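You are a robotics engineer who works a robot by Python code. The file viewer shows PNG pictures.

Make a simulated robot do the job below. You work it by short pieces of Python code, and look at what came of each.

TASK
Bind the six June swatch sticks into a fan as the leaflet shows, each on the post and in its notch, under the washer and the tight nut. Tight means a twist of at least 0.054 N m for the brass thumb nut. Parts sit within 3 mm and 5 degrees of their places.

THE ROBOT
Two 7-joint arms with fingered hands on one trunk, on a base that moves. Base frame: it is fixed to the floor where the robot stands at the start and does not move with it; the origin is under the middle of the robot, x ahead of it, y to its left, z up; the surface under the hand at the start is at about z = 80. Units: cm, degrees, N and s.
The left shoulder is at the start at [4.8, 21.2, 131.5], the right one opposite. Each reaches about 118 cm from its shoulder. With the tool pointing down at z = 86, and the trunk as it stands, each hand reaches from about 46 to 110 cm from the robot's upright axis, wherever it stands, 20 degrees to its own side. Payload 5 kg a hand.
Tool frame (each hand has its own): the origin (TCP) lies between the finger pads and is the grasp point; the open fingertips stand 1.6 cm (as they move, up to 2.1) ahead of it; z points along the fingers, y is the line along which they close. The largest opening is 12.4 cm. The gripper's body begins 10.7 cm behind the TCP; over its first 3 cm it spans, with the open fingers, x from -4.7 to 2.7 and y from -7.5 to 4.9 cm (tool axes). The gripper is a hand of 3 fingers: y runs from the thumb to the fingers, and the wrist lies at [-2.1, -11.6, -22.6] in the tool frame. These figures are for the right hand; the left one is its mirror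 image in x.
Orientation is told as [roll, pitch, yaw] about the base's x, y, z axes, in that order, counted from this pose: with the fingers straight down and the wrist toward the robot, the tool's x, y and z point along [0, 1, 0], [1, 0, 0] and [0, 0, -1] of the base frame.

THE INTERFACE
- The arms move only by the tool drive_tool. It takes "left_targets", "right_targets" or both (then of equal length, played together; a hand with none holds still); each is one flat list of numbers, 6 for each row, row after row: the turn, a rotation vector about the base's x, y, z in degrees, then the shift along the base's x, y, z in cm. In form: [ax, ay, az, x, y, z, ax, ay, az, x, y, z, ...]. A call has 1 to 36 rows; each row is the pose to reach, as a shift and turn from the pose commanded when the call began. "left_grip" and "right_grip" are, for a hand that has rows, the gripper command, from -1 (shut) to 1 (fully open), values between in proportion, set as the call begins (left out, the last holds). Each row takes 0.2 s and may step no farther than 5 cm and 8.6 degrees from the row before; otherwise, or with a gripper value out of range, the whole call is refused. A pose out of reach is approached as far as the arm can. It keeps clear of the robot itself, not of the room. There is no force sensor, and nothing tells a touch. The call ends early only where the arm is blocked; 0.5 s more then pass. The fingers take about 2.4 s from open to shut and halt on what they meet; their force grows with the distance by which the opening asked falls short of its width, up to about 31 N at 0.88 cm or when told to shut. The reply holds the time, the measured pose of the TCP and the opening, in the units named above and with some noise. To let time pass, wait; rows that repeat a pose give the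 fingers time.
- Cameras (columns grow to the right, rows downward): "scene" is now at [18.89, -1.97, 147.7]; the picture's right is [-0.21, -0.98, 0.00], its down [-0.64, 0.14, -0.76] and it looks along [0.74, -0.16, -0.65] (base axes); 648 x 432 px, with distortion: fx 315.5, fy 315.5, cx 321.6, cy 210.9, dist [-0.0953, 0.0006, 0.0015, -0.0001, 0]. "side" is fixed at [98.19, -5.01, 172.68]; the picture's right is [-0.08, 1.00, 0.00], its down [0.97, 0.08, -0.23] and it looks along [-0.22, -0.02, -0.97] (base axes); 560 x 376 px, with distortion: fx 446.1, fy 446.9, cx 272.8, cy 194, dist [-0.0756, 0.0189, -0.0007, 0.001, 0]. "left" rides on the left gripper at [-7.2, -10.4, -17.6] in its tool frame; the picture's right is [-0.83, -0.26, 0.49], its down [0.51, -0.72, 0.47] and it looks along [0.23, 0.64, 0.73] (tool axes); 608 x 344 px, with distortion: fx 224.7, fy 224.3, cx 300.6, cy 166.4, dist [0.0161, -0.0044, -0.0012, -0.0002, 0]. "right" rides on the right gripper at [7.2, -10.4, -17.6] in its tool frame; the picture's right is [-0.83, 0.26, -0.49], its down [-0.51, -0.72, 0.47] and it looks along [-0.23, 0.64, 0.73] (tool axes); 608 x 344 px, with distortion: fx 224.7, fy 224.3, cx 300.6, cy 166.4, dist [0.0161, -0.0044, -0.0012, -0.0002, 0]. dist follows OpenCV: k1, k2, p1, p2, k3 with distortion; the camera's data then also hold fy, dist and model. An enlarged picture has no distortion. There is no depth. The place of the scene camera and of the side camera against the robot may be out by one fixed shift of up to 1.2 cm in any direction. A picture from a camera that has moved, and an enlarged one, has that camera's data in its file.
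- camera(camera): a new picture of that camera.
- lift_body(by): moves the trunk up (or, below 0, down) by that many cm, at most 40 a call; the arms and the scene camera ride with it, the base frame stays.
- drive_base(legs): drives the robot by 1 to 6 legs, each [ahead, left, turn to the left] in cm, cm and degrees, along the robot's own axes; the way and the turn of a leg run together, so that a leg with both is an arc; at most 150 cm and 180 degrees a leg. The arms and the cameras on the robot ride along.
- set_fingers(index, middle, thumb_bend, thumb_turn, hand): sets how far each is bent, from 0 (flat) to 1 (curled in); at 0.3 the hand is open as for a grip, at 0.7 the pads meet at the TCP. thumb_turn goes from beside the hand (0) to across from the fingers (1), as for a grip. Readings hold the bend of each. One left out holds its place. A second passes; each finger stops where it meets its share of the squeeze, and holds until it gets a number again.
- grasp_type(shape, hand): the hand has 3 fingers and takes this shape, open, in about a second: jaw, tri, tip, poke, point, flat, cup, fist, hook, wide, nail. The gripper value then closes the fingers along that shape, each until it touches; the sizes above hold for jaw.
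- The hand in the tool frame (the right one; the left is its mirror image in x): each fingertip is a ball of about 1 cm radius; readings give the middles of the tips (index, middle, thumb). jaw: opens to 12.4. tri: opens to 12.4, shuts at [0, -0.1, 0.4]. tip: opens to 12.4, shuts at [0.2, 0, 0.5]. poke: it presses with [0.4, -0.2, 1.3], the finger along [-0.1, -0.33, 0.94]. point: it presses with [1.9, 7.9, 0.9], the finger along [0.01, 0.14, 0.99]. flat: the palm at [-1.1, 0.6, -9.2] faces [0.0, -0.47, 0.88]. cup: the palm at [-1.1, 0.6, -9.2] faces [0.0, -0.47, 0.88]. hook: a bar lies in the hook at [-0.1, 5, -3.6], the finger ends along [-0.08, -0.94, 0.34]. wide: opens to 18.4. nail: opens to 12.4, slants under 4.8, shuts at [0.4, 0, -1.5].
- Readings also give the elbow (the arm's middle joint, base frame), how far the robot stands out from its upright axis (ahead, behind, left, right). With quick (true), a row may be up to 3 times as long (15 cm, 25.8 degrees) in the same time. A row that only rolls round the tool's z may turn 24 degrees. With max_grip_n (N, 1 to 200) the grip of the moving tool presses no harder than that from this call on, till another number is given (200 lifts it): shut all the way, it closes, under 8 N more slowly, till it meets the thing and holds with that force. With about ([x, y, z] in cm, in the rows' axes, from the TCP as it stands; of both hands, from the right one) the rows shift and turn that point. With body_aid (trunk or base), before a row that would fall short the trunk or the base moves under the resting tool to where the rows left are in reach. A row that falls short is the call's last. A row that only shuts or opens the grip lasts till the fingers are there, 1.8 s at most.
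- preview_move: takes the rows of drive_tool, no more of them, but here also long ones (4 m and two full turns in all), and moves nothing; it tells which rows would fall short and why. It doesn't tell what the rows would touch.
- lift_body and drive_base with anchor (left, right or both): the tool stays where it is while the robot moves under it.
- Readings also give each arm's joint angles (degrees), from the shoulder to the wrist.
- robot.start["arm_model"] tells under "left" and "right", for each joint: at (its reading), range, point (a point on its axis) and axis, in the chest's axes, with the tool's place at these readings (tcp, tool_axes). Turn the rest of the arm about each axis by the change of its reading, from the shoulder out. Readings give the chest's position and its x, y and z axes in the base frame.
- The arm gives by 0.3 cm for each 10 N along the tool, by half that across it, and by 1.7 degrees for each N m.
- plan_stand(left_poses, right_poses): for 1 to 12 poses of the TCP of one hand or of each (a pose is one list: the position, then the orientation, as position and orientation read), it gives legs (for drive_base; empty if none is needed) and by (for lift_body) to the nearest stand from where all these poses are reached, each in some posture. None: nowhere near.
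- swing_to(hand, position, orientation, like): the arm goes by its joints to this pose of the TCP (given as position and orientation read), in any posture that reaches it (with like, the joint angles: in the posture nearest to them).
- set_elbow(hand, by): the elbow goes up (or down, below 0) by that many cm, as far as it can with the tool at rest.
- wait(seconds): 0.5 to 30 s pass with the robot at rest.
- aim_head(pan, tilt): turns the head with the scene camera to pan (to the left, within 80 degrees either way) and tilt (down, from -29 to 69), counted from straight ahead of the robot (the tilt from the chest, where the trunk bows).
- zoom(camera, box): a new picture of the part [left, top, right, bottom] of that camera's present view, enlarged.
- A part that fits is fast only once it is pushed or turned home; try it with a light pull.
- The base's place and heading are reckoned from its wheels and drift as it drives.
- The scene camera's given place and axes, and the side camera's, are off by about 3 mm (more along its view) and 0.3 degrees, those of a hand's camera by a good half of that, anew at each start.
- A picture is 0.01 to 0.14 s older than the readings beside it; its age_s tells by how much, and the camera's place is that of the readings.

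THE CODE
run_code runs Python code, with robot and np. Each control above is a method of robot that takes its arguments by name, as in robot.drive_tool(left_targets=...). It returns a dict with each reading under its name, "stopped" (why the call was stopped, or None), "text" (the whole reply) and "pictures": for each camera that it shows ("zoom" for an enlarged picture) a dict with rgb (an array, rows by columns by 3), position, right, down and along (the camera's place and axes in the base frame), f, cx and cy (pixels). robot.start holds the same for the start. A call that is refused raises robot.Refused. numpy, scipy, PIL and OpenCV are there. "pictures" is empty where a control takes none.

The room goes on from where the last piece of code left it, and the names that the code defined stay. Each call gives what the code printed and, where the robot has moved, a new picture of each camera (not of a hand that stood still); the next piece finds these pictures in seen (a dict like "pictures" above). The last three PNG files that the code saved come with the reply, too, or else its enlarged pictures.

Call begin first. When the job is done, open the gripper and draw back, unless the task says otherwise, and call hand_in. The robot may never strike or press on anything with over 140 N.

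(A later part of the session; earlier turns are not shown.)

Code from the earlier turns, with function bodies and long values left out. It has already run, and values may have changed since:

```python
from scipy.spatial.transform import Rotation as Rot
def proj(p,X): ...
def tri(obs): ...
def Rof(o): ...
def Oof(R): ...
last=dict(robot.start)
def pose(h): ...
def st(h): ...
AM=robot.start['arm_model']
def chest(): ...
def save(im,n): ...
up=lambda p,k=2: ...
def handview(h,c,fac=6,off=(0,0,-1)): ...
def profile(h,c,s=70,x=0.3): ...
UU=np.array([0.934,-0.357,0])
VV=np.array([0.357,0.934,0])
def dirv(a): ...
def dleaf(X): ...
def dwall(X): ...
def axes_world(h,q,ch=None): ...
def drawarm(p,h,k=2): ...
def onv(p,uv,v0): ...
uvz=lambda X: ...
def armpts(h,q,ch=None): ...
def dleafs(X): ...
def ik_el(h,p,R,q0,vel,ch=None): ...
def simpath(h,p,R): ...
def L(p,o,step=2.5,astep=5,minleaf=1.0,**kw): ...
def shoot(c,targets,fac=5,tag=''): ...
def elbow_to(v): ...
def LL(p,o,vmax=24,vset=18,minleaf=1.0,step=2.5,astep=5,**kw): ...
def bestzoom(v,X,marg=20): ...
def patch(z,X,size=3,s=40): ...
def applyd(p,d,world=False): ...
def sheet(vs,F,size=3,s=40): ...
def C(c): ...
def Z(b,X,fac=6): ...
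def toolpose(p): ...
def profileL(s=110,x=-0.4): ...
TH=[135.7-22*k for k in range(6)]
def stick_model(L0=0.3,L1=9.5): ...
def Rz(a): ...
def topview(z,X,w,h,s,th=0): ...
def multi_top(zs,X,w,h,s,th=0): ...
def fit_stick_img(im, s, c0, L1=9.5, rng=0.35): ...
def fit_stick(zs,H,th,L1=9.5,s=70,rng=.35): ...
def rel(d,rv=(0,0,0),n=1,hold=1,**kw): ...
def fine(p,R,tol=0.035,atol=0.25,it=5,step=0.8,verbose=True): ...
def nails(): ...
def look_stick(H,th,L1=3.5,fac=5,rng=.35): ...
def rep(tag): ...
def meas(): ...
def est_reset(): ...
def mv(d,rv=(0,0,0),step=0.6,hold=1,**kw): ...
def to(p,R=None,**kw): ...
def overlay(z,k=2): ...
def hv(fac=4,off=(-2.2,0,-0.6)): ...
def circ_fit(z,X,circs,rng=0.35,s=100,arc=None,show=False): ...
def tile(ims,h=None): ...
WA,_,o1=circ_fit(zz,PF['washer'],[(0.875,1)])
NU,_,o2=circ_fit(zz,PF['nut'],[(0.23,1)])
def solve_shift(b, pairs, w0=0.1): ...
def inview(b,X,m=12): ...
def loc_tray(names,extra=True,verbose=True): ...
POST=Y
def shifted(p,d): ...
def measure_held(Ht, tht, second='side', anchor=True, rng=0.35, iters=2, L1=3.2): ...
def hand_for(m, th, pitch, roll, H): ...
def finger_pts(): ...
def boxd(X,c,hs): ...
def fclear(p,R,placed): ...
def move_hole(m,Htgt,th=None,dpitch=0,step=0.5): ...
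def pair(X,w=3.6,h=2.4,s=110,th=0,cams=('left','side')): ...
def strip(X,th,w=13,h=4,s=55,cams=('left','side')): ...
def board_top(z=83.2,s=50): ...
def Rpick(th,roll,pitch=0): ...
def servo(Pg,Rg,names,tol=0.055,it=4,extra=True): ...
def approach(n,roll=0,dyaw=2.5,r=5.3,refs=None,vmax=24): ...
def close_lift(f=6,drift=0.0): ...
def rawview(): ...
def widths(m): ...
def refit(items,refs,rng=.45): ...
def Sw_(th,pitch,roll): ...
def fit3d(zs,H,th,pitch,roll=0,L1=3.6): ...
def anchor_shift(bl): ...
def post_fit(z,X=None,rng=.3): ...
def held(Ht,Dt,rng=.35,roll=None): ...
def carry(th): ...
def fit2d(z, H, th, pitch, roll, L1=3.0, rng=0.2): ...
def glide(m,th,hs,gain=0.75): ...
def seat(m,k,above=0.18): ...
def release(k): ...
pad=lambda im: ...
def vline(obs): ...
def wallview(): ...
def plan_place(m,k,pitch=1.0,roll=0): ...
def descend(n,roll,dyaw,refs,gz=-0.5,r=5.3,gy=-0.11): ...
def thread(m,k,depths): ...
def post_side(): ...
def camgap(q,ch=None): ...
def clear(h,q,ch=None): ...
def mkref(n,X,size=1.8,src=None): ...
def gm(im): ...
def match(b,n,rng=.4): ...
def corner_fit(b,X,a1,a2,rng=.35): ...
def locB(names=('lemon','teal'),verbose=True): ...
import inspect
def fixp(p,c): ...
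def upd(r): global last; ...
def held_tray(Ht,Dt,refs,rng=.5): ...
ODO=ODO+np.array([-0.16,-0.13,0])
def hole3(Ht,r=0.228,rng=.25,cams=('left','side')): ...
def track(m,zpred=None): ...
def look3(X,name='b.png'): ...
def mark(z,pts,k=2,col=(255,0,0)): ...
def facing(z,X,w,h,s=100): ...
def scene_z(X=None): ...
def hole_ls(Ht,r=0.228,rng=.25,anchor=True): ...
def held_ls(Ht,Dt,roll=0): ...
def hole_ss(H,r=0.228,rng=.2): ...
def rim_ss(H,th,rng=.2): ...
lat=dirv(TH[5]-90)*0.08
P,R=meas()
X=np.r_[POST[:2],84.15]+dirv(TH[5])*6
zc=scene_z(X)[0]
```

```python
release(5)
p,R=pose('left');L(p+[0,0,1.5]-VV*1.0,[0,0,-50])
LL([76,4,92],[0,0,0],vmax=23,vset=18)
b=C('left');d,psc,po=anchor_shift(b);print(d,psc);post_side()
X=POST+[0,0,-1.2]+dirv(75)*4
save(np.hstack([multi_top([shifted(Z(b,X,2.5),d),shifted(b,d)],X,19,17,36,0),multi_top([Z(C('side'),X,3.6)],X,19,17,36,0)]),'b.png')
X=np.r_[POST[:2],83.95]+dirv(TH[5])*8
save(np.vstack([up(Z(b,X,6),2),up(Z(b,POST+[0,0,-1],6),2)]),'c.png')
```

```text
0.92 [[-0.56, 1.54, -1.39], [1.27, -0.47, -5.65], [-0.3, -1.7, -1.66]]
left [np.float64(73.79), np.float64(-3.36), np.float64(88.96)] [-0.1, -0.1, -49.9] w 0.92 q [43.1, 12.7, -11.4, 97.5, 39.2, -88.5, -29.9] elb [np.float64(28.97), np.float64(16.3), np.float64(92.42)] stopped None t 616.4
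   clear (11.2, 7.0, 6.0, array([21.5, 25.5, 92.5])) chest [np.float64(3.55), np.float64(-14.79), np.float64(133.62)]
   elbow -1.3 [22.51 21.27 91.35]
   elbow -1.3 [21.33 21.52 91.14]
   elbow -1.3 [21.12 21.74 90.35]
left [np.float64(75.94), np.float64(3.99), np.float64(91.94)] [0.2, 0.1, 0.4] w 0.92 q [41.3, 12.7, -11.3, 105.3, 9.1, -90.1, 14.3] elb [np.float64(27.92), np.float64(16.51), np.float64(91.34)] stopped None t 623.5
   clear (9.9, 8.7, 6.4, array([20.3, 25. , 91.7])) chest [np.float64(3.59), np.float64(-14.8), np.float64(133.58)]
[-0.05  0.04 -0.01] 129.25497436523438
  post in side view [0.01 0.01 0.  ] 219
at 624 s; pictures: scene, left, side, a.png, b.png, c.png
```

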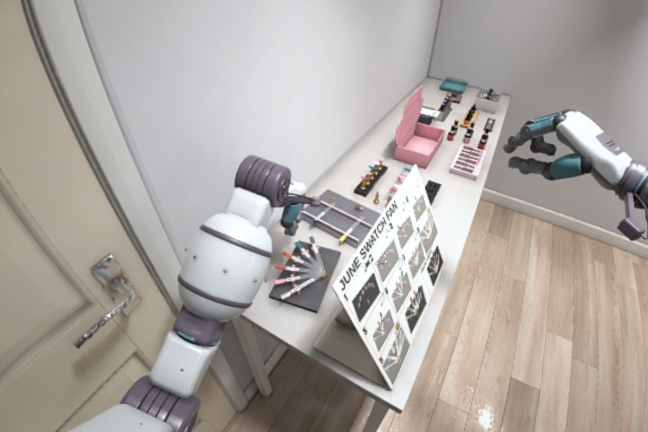

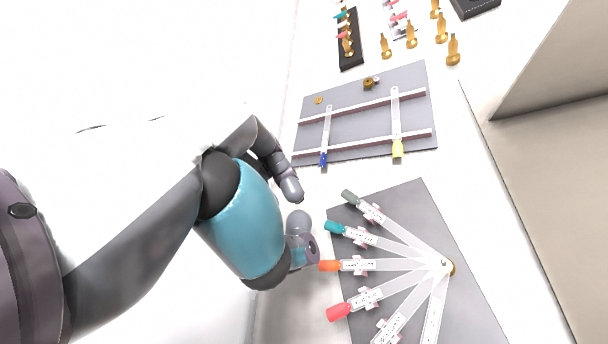

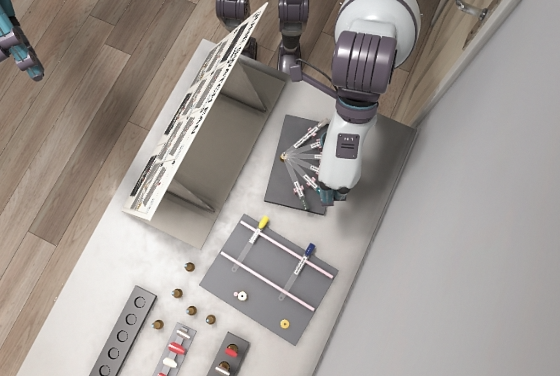

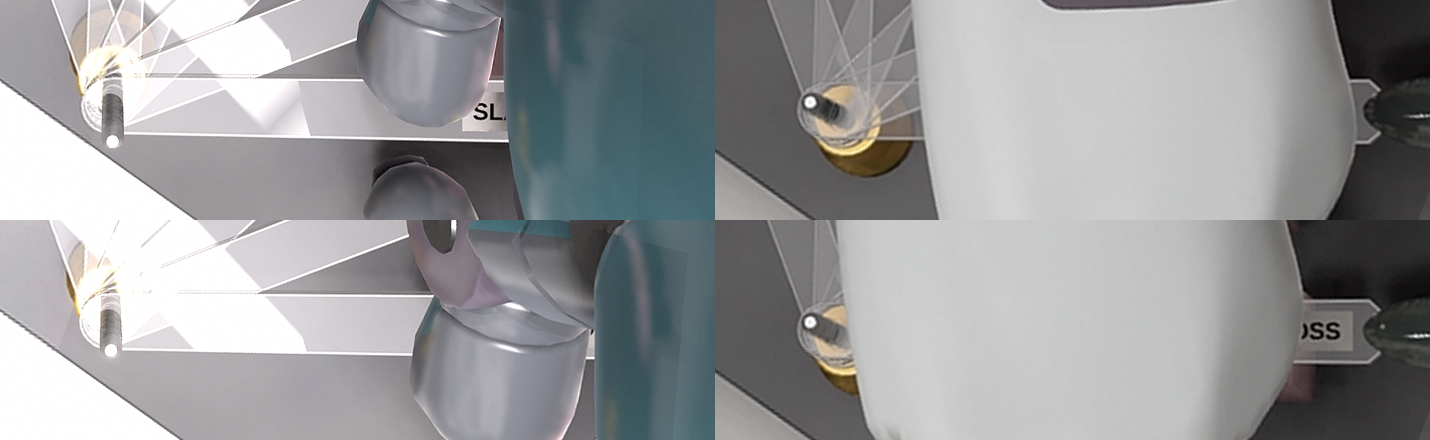

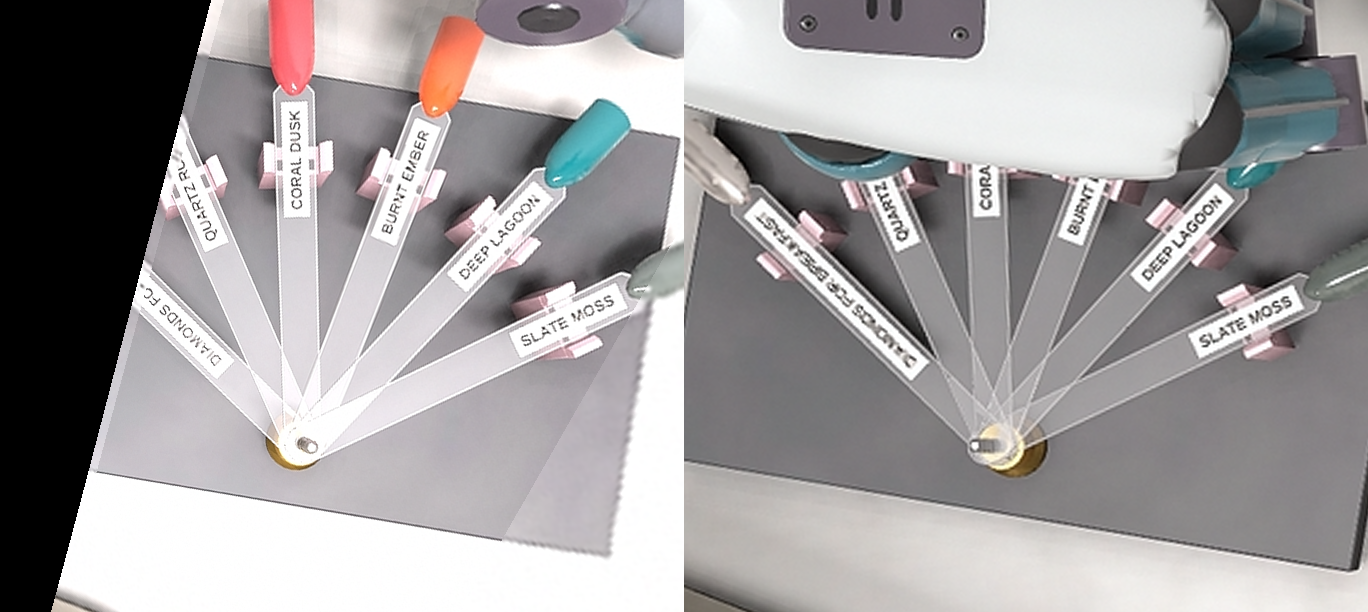

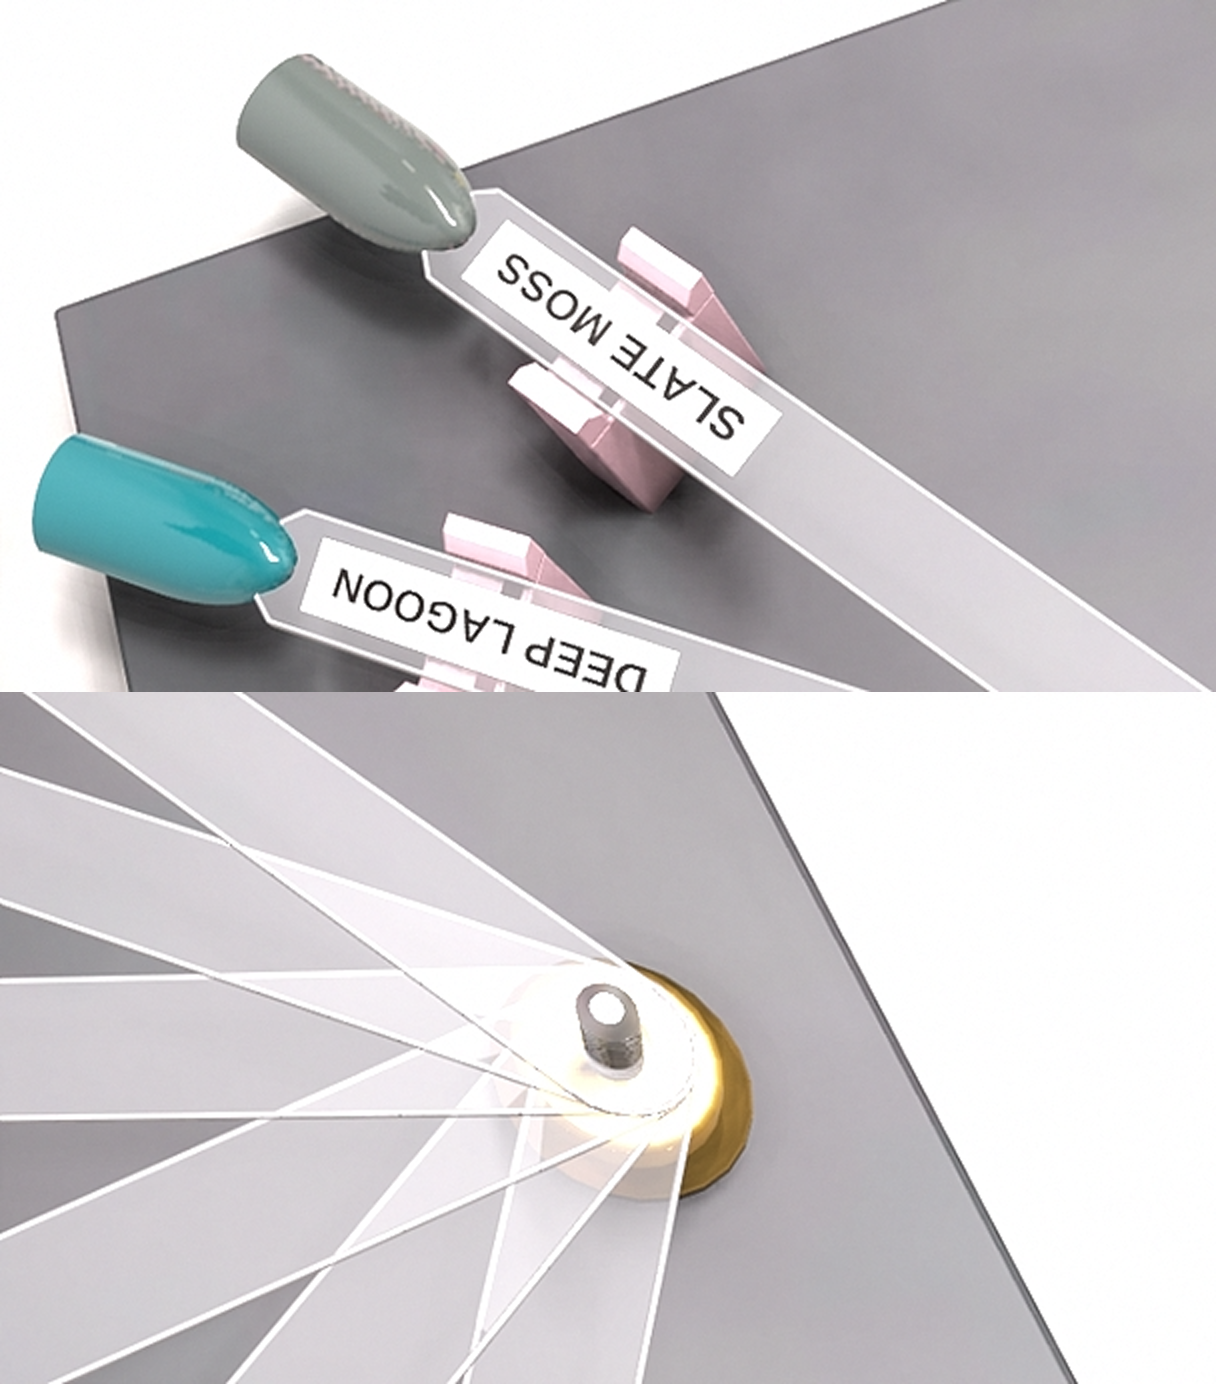

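```python
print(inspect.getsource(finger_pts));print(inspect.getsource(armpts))
LL([86,2,92],[0,0,35],vmax=24,vset=19)
print(simpath('left',WA+[0,0,0.0],Rof([0,0,52])))
LL(WA+[0,0,5],[0,0,52],vmax=26,vset=21)
rel([0,0,0],left_grip=-0.64);upd(robot.wait(seconds=0.8));print(last['left_width'],last['left_fingertips'],nails())
save(overlay(hv(4,(-1,0,-0.6))),'a.png')
```

```text
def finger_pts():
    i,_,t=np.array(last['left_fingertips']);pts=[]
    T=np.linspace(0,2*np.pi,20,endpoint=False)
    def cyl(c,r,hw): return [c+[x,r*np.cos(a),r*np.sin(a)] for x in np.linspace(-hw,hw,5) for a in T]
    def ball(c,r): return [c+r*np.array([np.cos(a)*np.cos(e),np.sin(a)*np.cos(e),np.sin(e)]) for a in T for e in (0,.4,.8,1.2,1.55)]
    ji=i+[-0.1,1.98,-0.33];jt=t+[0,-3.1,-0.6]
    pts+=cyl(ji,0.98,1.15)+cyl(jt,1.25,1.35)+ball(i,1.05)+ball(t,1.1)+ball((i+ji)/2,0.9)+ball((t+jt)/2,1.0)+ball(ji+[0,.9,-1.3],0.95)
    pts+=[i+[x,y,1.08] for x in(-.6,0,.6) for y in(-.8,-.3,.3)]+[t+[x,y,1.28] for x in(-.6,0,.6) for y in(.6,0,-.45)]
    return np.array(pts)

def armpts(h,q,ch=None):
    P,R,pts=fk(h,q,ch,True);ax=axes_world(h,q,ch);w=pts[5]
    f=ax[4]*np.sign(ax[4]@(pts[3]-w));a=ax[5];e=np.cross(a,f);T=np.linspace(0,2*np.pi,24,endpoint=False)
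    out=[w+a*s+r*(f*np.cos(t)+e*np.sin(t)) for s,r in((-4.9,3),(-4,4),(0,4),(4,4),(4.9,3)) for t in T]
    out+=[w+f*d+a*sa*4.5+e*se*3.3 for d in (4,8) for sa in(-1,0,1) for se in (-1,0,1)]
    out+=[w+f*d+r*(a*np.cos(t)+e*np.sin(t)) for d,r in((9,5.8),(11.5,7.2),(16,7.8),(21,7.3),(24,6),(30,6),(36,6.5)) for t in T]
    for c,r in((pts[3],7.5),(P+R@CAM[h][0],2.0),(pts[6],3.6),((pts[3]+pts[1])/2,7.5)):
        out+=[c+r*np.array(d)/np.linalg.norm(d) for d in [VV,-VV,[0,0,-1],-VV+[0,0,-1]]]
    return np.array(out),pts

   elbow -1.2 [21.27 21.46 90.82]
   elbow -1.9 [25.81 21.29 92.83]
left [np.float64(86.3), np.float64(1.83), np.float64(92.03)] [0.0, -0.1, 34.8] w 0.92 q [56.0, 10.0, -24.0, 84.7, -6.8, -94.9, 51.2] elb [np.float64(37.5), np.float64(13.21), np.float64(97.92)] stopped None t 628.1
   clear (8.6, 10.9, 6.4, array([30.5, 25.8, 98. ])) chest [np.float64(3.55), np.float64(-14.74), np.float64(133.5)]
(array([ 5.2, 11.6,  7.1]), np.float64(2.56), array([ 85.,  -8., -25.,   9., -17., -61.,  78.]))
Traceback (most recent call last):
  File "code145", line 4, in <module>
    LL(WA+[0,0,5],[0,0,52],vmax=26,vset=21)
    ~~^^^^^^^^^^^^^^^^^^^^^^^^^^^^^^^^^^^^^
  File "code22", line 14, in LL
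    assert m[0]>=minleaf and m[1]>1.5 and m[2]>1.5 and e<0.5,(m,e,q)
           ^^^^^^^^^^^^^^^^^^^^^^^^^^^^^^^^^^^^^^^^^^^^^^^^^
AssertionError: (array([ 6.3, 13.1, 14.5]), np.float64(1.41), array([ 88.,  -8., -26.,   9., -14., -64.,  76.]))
at 631 s; pictures: scene, left, side
```

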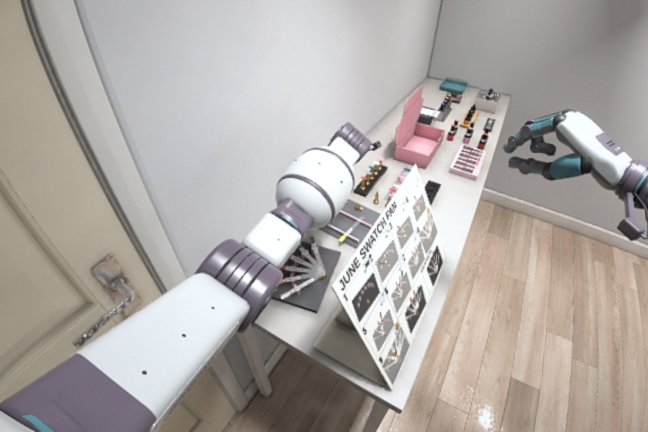

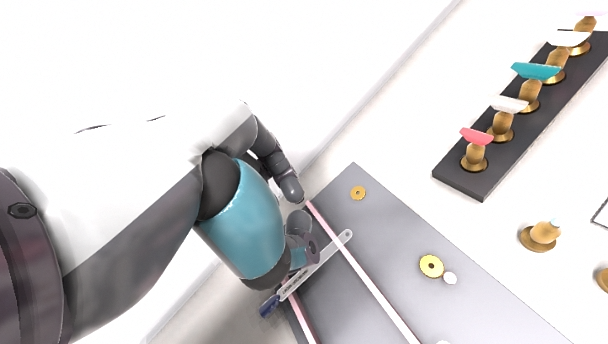

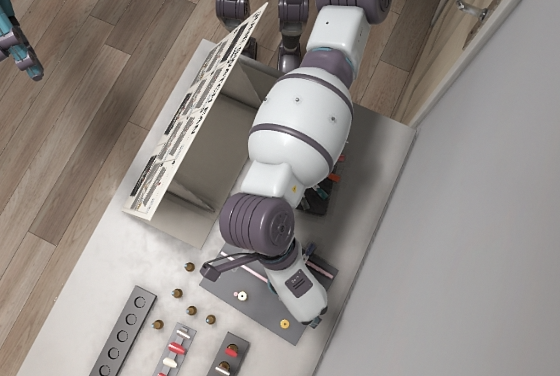

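```python
print(last['robot x, y, heading'],last['chest position'],last['chest axes'],last['stands out'])
st('left')
```

```text
[1.48, -14.89, -0.1] [np.float64(3.51), np.float64(-14.75), np.float64(133.54)] [[0.9553, -0.0024, -0.2955], [0.0024, 1.0, -0.0001], [0.2955, -0.0006, 0.9553]] [102.3, 26.0, 29.0, 72.7]
left [np.float64(97.88), np.float64(-0.87), np.float64(87.8)] [-0.2, -0.1, 46.7] w 0.92 q [71.3, 1.1, -27.2, 47.9, -11.1, -82.3, 66.0] elb [np.float64(45.98), np.float64(5.61), np.float64(107.41)] stopped None t 630.9
at 631 s; pictures: none, as the robot has not moved
```

```python
c0,C0=chest();q0=np.array(last['left_joint angles'])
for du in (5,8):
    ch=(c0+UU*du,C0)
    for X,yaw in ((WA,52),(NU,60),(NU,30),(NU,0),(NU,75)):
        q,e=ik_el('left',X,Rof([0,0,yaw]),q0,22,ch);print(du,X,yaw,q.round(),round(e,2),clear('left',q,ch))
qp=np.array([39.6,12.6,-7.7,97.7,37.5,-86.7,-18.6])
for du,dz in ((-5,0),(0,0),(0,4),(7,0),(7,4)):
    ch=(c0+UU*du+[0,0,dz],C0);print(du,dz)
    for yaw in (40,30,15,-30,-60,-80,-100,-115):
        q,e=ik_el('left',POST+[0,0,0],Rof([0,0,yaw]),qp,22,ch);print('   ',yaw,q.round(),round(e,2),clear('left',q,ch),camgap(q,ch))
```

```text
5 [103.52  -2.19  80.75] 52 [ 79.   2. -49.  29.   6. -73.  81.] 0.0 (7.8, 12.0, 9.3, array([ 48.7,  22. , 112.1]))
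5 [ 98.64 -11.11  81.8 ] 60 [ 83.   2. -76.  38.  28. -85. 102.] 0.0 (0.1, 14.8, 10.4, array([ 49.8,  21.9, 114.3]))
5 [ 98.64 -11.11  81.8 ] 30 [ 66.   3. -40.  55.  -1. -76.  62.] 0.0 (3.0, 14.7, 9.2, array([ 43.1,  22. , 103.6]))
5 [ 98.64 -11.11  81.8 ] 0 [ 61.   4. -27.  60.   7. -65.  24.] 0.0 (6.5, 13.5, 7.7, array([ 40.4,  22. , 100.7]))
5 [ 98.64 -11.11  81.8 ] 75 [ 89.  -8. -95.  17.  50. -83. 110.] 0.03 (-0.5, 21.0, 10.4, array([ 53. ,  14. , 118.1]))
8 [103.52  -2.19  80.75] 52 [ 69.   2. -32.  44. -10. -80.  75.] 0.0 (5.8, 12.3, 9.3, array([ 47.9,  22. , 105.9]))
8 [ 98.64 -11.11  81.8 ] 60 [ 72.   3. -52.  50.   4. -93.  94.] 0.0 (0.1, 14.7, 10.4, array([ 48.7,  22. , 107.1]))
8 [ 98.64 -11.11  81.8 ] 30 [ 61.   4. -35.  63.  -5. -80.  60.] 0.0 (3.0, 14.7, 7.7, array([ 43.3,  22. , 100.5]))
8 [ 98.64 -11.11  81.8 ] 0 [ 57.   5. -25.  68.   6. -68.  23.] 0.0 (6.5, 13.5, 6.0, array([40.7, 22. , 98.1]))
8 [ 98.64 -11.11  81.8 ] 75 [ 84.   2. -79.  39.  33. -93. 115.] 0.0 (0.4, 14.9, 10.4, array([ 53. ,  21.8, 114.7]))
-5 0
    40 [  44.    9.  -33.   97.  -13. -103.   66.] 0.0 (-1.5, 14.7, 11.1, array([18.7, 22. , 92.1])) 14.1
    30 [ 42.  10. -31. 100. -11. -97.  56.] 0.0 (-0.9, 14.7, 11.7, array([17.1, 22. , 91.3])) 13.7
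    15 [ 40.  10. -27. 102.  -5. -90.  41.] 0.0 (-0.4, 14.7, 11.6, array([15.3, 22. , 90.5])) 12.7
    -30 [ 39.  10. -16. 100.  23. -81. -10.] 0.0 (5.3, 12.6, 9.1, array([14.4, 22. , 90.2])) 7.1
    -60 [ 43.   8. -11.  92.  40. -89. -42.] 0.0 (11.0, 9.3, 7.9, array([17.9, 22. , 91.7])) 1.8
    -80 [ 47.   6.  -9.  84.  46. -98. -61.] 0.0 (12.4, 7.1, 8.6, array([21.2, 22. , 93.5])) -1.8
    -100 [  52.    5.   -9.   76.   49. -107.  -79.] 0.0 (12.7, 6.4, 8.8, array([24.7, 22. , 95.8])) -4.4
    -115 [  56.    5.  -11.   70.   50. -113.  -92.] 0.0 (12.3, 6.8, 7.8, array([27. , 22.4, 97.7])) -3.7
0 0
    40 [  39.   11.  -32.  105.  -15. -105.   64.] 0.0 (-1.6, 14.7, 11.3, array([19.4, 22. , 90.2])) 13.8
    30 [ 37.  11. -29. 107. -12. -99.  55.] 0.0 (-0.9, 14.7, 11.4, array([17.9, 22. , 89.6])) 13.5
    15 [ 35.  12. -26. 109.  -6. -92.  40.] 0.0 (-0.4, 14.7, 11.9, array([16., 22., 89.])) 12.5
    -30 [ 33.  12. -14. 107.  24. -83.  -9.] 0.0 (5.3, 12.6, 9.2, array([15.1, 22. , 88.8])) 7.0
    -60 [ 38.  10.  -9. 100.  40. -91. -41.] 0.0 (11.0, 9.3, 8.2, array([18.6, 22. , 89.9])) 1.7
    -80 [  42.    8.   -8.   93.   47. -100.  -60.] 0.0 (12.6, 7.1, 9.2, array([22. , 22. , 91.3])) -2.0
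    -100 [  46.    7.   -8.   86.   50. -110.  -77.] 0.0 (12.9, 6.4, 8.0, array([25.5, 22. , 93.1])) -4.9
    -115 [  50.   10.  -15.   80.   57. -113.  -86.] 0.0 (13.6, 6.8, 6.8, array([27.1, 25.1, 95.3])) -4.5
0 4
    40 [  38.   12.  -33.  102.  -15. -101.   67.] 0.0 (-1.6, 14.7, 10.1, array([18.1, 22. , 93.7])) 14.3
    30 [ 35.  12. -30. 104. -12. -95.  57.] 0.0 (-0.9, 14.7, 10.8, array([16.4, 22. , 93.2])) 14.0
    15 [ 33.  13. -27. 106.  -6. -87.  42.] 0.0 (-0.4, 14.7, 10.9, array([14.5, 22. , 92.6])) 13.0
    -30 [ 32.  12. -15. 104.  23. -78. -10.] 0.0 (5.3, 12.6, 8.7, array([13.6, 22. , 92.4])) 7.3
    -60 [ 36.  10. -10.  97.  41. -87. -43.] 0.0 (11.0, 9.3, 7.8, array([17.3, 22. , 93.4])) 2.0
    -80 [ 40.   9.  -9.  90.  47. -96. -62.] 0.0 (12.3, 7.1, 8.0, array([20.8, 22. , 94.7])) -1.7
    -100 [  45.    7.   -9.   83.   50. -106.  -80.] 0.0 (12.6, 6.4, 8.5, array([24.5, 22. , 96.5])) -4.3
    -115 [  48.    6.  -10.   77.   50. -113.  -92.] 0.0 (12.1, 6.8, 8.1, array([27. , 22.1, 98. ])) -3.6
7 0
    40 [  32.   13.  -30.  115.  -16. -107.   63.] 0.0 (-1.7, 14.7, 10.5, array([20.3, 22. , 88.3])) 13.5
    30 [  30.   14.  -27.  117.  -13. -101.   54.] 0.0 (-0.9, 14.7, 10.6, array([18.7, 22. , 87.9])) 13.2
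    15 [ 27.  15. -23. 119.  -6. -94.  39.] 0.0 (-0.4, 14.7, 11.2, array([16.6, 22. , 87.6])) 12.3
    -30 [ 26.  14. -11. 117.  25. -85.  -9.] 0.0 (5.3, 12.6, 9.4, array([15.7, 22. , 87.5])) 6.9
    -60 [ 30.  12.  -6. 109.  42. -93. -40.] 0.0 (11.0, 9.3, 8.5, array([19.5, 22. , 88.1])) 1.6
    -80 [  34.   11.   -5.  103.   49. -103.  -58.] 0.0 (12.8, 7.1, 9.6, array([23., 22., 89.])) -2.0
    -100 [  39.    9.   -6.   97.   53. -113.  -74.] 0.0 (13.1, 6.4, 7.2, array([26.6, 22. , 90.3])) -5.2
    -115 [  43.   16.  -16.   92.   63. -113.  -81.] 0.0 (14.7, 5.7, 6.0, array([27.6, 27.7, 93. ])) -5.2
7 4
    40 [  30.   14.  -31.  112.  -17. -103.   65.] 0.0 (-1.5, 14.7, 11.2, array([18.7, 22. , 91.9])) 14.1
    30 [ 28.  15. -28. 114. -14. -97.  56.] 0.0 (-0.9, 14.7, 11.7, array([17. , 22. , 91.6])) 13.7
    15 [ 25.  15. -24. 116.  -7. -89.  41.] 0.0 (-0.4, 14.7, 11.4, array([14.9, 22. , 91.4])) 12.8
    -30 [ 24.  15. -13. 114.  24. -79. -10.] 0.0 (5.3, 12.6, 8.8, array([14. , 22. , 91.3])) 7.2
    -60 [ 28.  13.  -8. 106.  42. -89. -42.] 0.0 (11.0, 9.3, 7.9, array([17.8, 22. , 91.8])) 1.9
    -80 [ 33.  11.  -6. 100.  49. -98. -61.] 0.0 (12.5, 7.1, 8.8, array([21.5, 22. , 92.6])) -1.8
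    -100 [  37.   10.   -7.   94.   52. -109.  -77.] 0.0 (12.9, 6.4, 8.2, array([25.3, 22. , 93.8])) -4.8
    -115 [  41.   13.  -13.   89.   57. -113.  -87.] 0.0 (13.5, 6.8, 6.9, array([27.1, 24.8, 95.5])) -4.5
at 631 s; pictures: none, as the robot has not moved
```

```python
print(AM['left']['range'])
r=upd(robot.drive_base(legs=[[6.5,-2.5,0]],anchor='left'));st('left');print(last['robot x, y, heading'],last['chest position'],clear('left',last['left_joint angles']))
upd(robot.wait(seconds=0.5))
P,R=loc_tray(['harb','lemon']);print(P-pose('left')[0])
```

```text
[[-66.0, 170.0], [-23.0, 147.0], [-147.0, 147.0], [2.0, 144.0], [-164.0, 164.0], [-115.0, 115.0], [-172.0, 172.0]]
left [np.float64(98.0), np.float64(-1.04), np.float64(87.99)] [-0.3, -0.1, 46.6] w 0.92 q [62.0, 7.0, -27.4, 68.0, -9.8, -91.0, 64.8] elb [np.float64(48.0), np.float64(8.02), np.float64(101.0)] stopped None t 633.1
[8.18, -17.56, -0.3] [np.float64(10.18), np.float64(-17.35), np.float64(133.5)] (8.3, 11.6, 10.4, array([ 42. ,  24.5, 101.3]))
  shift [-0.09  0.22 -0.03] [0.002, 0.02, 0.016] [0.01 0.02 0.04]
[-0.05  0.06  0.04]
at 634 s; pictures: scene, right, side, loc.png
```

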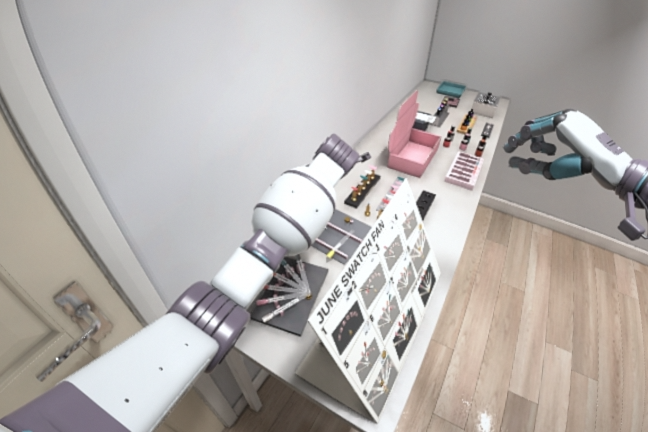

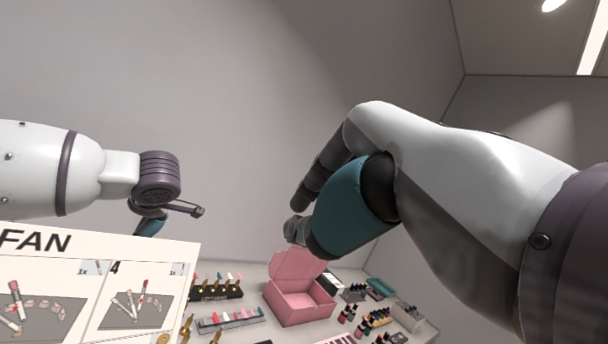

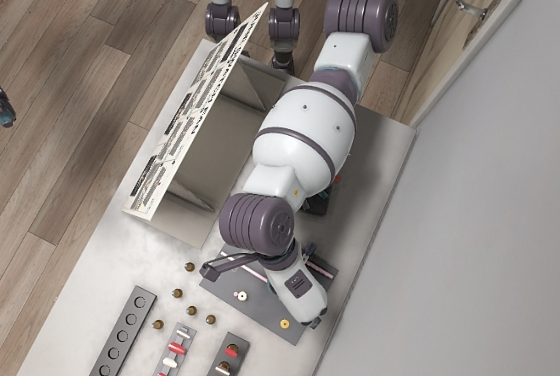

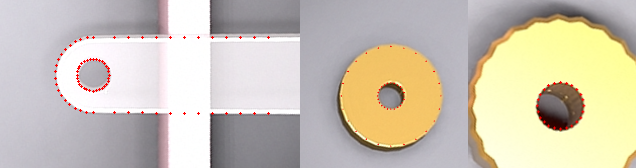

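```python
ODO=ODO+np.array([-0.05,0.12,0]);upd(robot.wait(seconds=0.5))
LL(WA+[0,0,4.5],[0,0,52],vmax=26,vset=21)
rel([0,0,0],left_grip=-0.64);upd(robot.wait(seconds=0.8));print(last['left_width'],last['left_fingertips'],nails())
save(overlay(hv(4,(-1,0,0.6))),'a.png');print(clear('left',last['left_joint angles']),uvz(np.array(last['left_position'])))
```

```text
left [np.float64(103.57), np.float64(-2.26), np.float64(85.43)] [-0.4, -0.1, 51.8] w 0.92 q [70.1, 1.2, -27.1, 47.3, -12.7, -83.2, 71.1] elb [np.float64(52.2), np.float64(3.15), np.float64(106.59)] stopped None t 635.8
   clear (5.5, 12.5, 11.6, array([ 47.8,  21.6, 106.5])) chest [np.float64(10.35), np.float64(-17.27), np.float64(133.47)]
2.27 [[-0.47, 2.27, -1.47], [1.27, -0.47, -5.65], [-0.3, -2.22, -1.73]] (array([-0.39, -0.07, -0.58]), np.float64(3.0500000000000003))
(5.5, 12.5, 11.6, array([ 47.8,  21.6, 106.5])) [97.54 34.86 85.42]
at 638 s; pictures: scene, left, side, a.png
```

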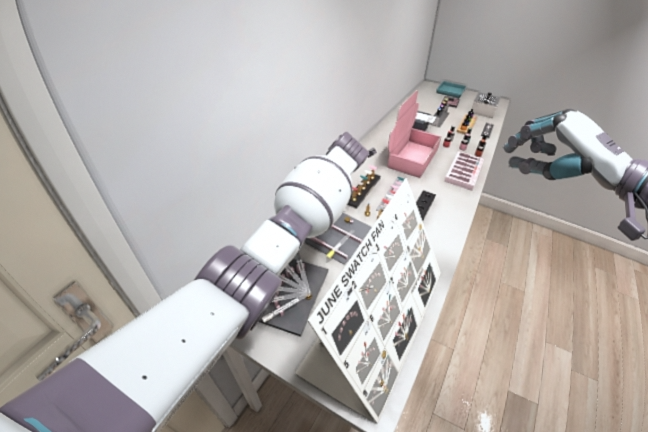

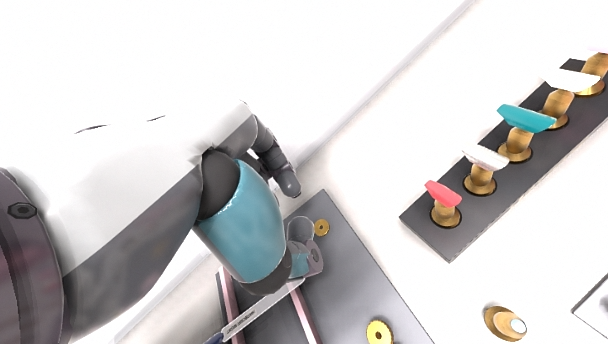

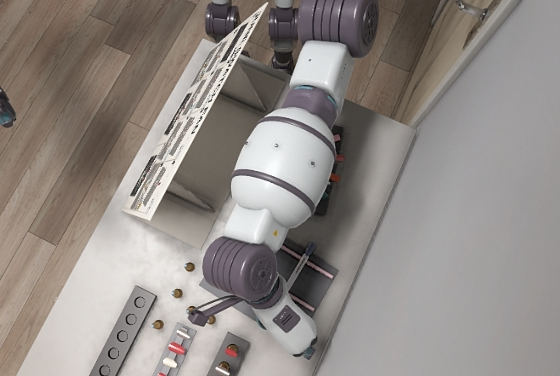

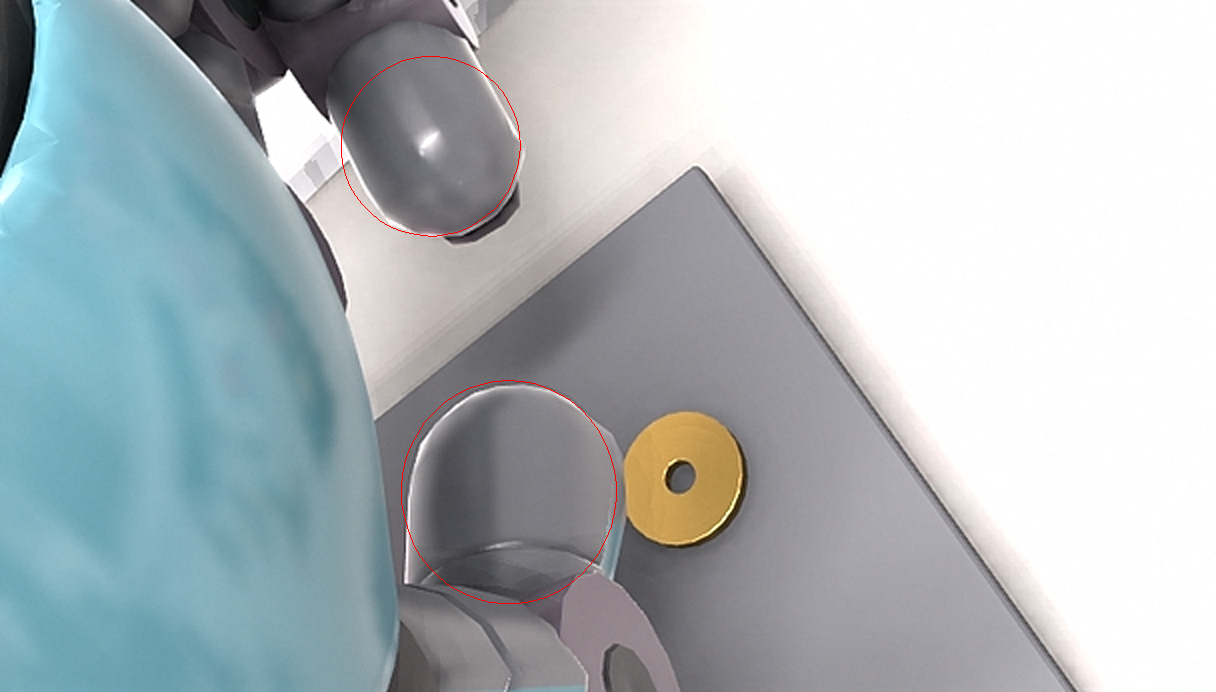

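```python
rel([0,0,0],left_grip=-0.69);upd(robot.wait(seconds=0.8));print(last['left_width'],last['left_fingertips'],nails())
Rg=Rof([0,0,52]);Pw=np.r_[WA[:2],0]-Rg@np.array([-0.4,-0.07,0]);Pw[2]=80.6
def loc_w(verbose=True):
    b=C('left');pairs=[];ims=[]
    for X,cs,arc in((WA,[(0.875,1),(0.23,.5)],None),(NU,[(0.23,1)],None)):
        uv=proj(b,X)[0]
        if 8<uv[0]<600 and 8<uv[1]<336: Y,sc,o=circ_fit(Z(b,X,6),X,cs,arc=arc);pairs.append((X,Y));ims.append(o)
    d,rs,sd=solve_shift(b,pairs);P,R=toolpose(b)
    if verbose: print('  shift',d,rs,sd)
    save(tile(ims,200),'loc.png');return P+d,R
P,R=loc_w();L(Pw+[0,0,1.2]-(P-pose('left')[0]),Rg,step=1)
for i in range(2):
    P,R=loc_w();print(Pw-P);rv=Rot.from_matrix(Rg@R.T).as_rotvec(degrees=True)
    rel(Pw-P+[0,0,0.5*(i==0)],rv if i==0 else (0,0,0),n=2,hold=2)
P,R=loc_w();print(Pw-P,Oof(R),last['left_fingertips']);save(overlay(hv(5,(-0.6,0,-0.2))),'a.png')
```

```text
1.9 [[-0.54, 2.04, -1.44], [1.27, -0.37, -5.7], [-0.2, -2.06, -1.6]] (array([-0.37, -0.1 , -0.58]), np.float64(2.66))
  shift [-0.01  0.06 -0.07] [0.02, 0.019] [0.01 0.02 0.04]
left [np.float64(103.32), np.float64(-1.92), np.float64(81.94)] [0.2, 0.0, 52.1] w 1.91 q [69.6, 0.7, -27.2, 43.5, -13.5, -80.1, 72.5] elb [np.float64(52.0), np.float64(2.67), np.float64(106.2)] stopped None t 640.5
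   clear (5.1, 12.5, 10.2, array([ 47.6,  21.2, 106.2])) chest [np.float64(10.26), np.float64(-17.19), np.float64(133.51)]
  shift [ 0.33 -0.22 -0.14] [0.01] [0.02 0.06 0.08]
[-0.33  0.1  -1.17]
  shift [-0.18  0.2  -0.89] [0.045, 0.04] [0.01 0.02 0.04]
[ 0.57 -0.24  0.15]
  shift [0.02 0.11 0.08] [0.003] [0.02 0.06 0.08]
[-0.33  0.02 -0.92] [ 0.2  -0.03 52.06] [[-0.54, 2.04, -1.44], [1.27, -0.37, -5.7], [-0.2, -2.06, -1.6]]
at 642 s; pictures: scene, left, side, loc.png, a.png
```

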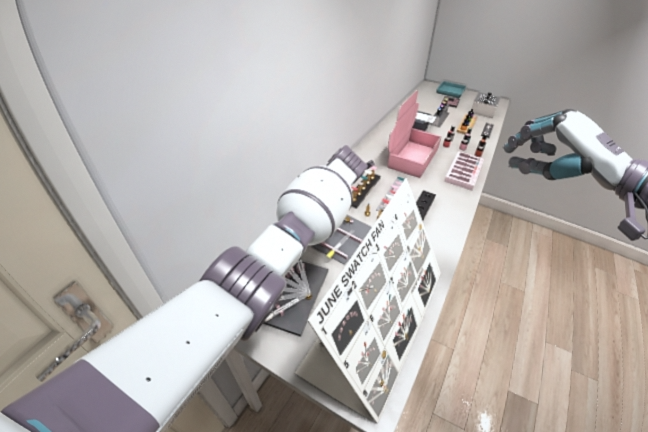

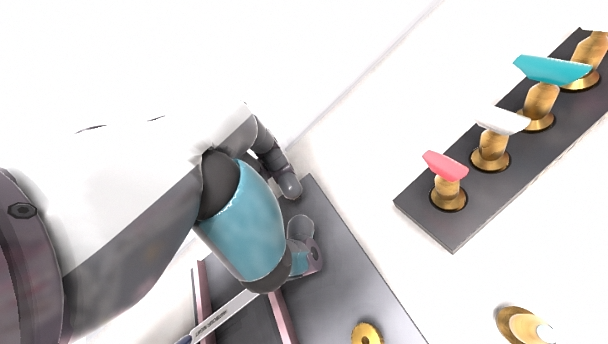

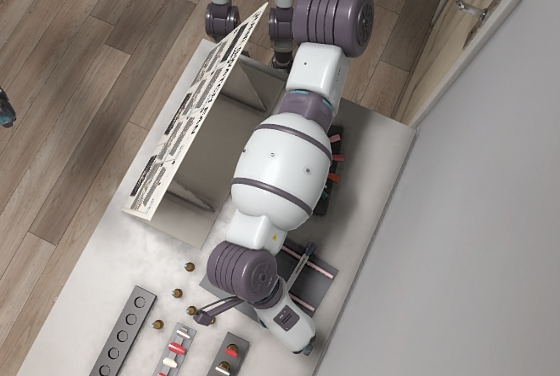

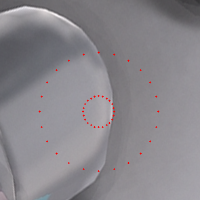

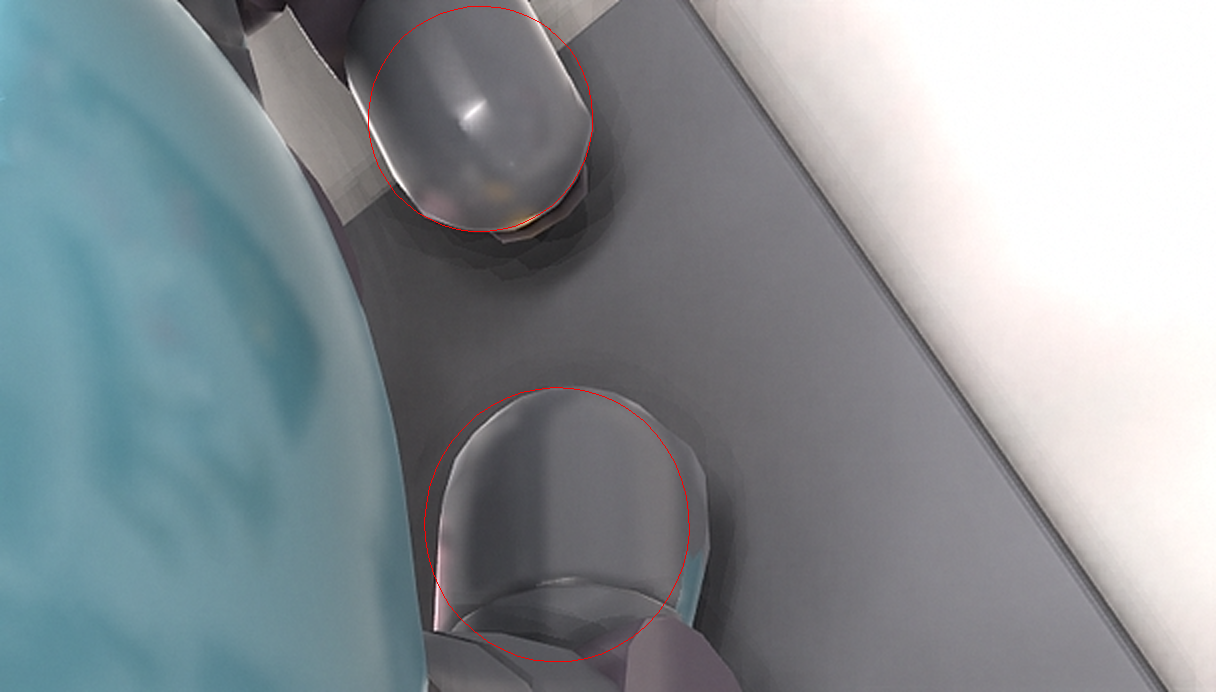

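```python
dW=np.array([-0.01,0.06,-0.05])
P,R=meas();print(P+dW-Pw);rel(Pw-(P+dW),n=3,hold=2)
P,R=meas();print(P+dW-Pw,last['left_fingertips'])
z=shifted(hv(6,(-0.6,0,-0.2)),dW);T=np.linspace(0,6.28,24)
save(mark(z,[WA+[0.875*np.cos(t),0.875*np.sin(t),0] for t in T]+[WA]),'a.png')
```

```text
[ 0.29 -0.04  0.79]
[ 0.02 -0.07 -0.1 ] [[-0.54, 2.04, -1.44], [1.27, -0.37, -5.7], [-0.2, -2.06, -1.6]]
at 643 s; pictures: scene, left, side, a.png
```

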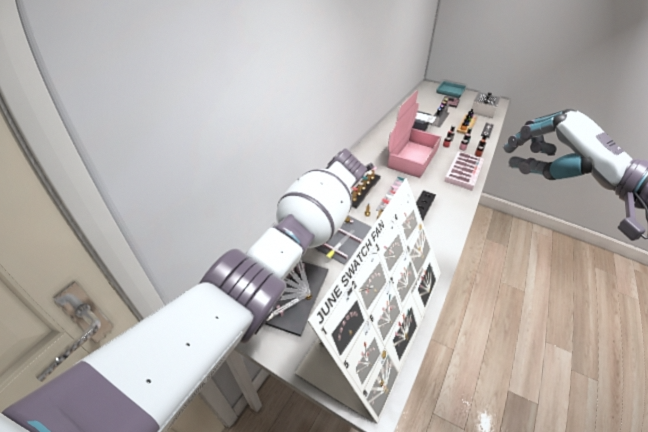

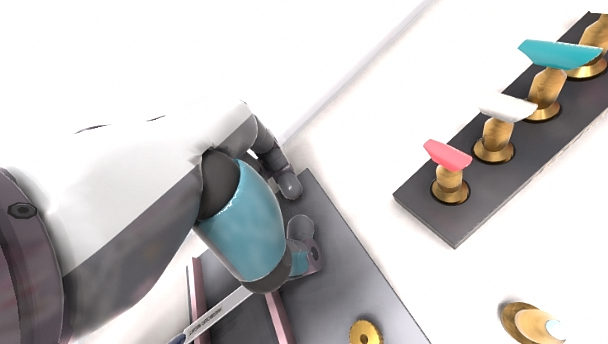

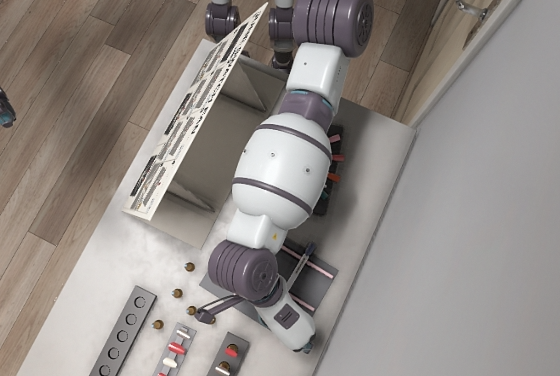

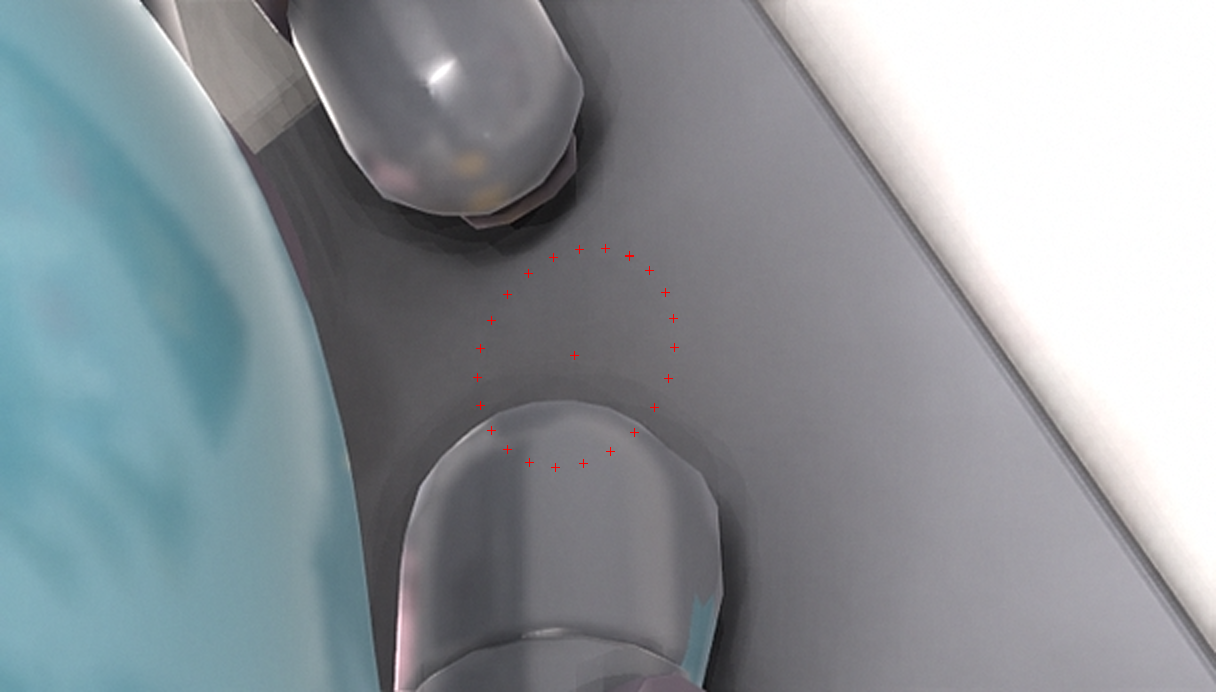

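```python
b0=C('left');z0=Z(b0,WA,2.5);z1=Z(b0,WA,4)
rel([0,0,2.0],n=4,hold=1);b1=C('left');za=Z(b1,WA,4)
rel([0,0,3.0],n=3,hold=1);b2=C('left');zb=Z(b2,WA,4)
pts=[WA+[0.875*np.cos(t),0.875*np.sin(t),0] for t in T]+[WA,NU]
save(np.vstack([np.hstack([mark(z0,pts,1),mark(z1,pts,1)]),np.hstack([mark(za,pts,1),mark(zb,pts,1)])]),'a.png');print(WA)
```

```text
[103.52  -2.19  80.75]
at 646 s; pictures: scene, left, side, a.png
```

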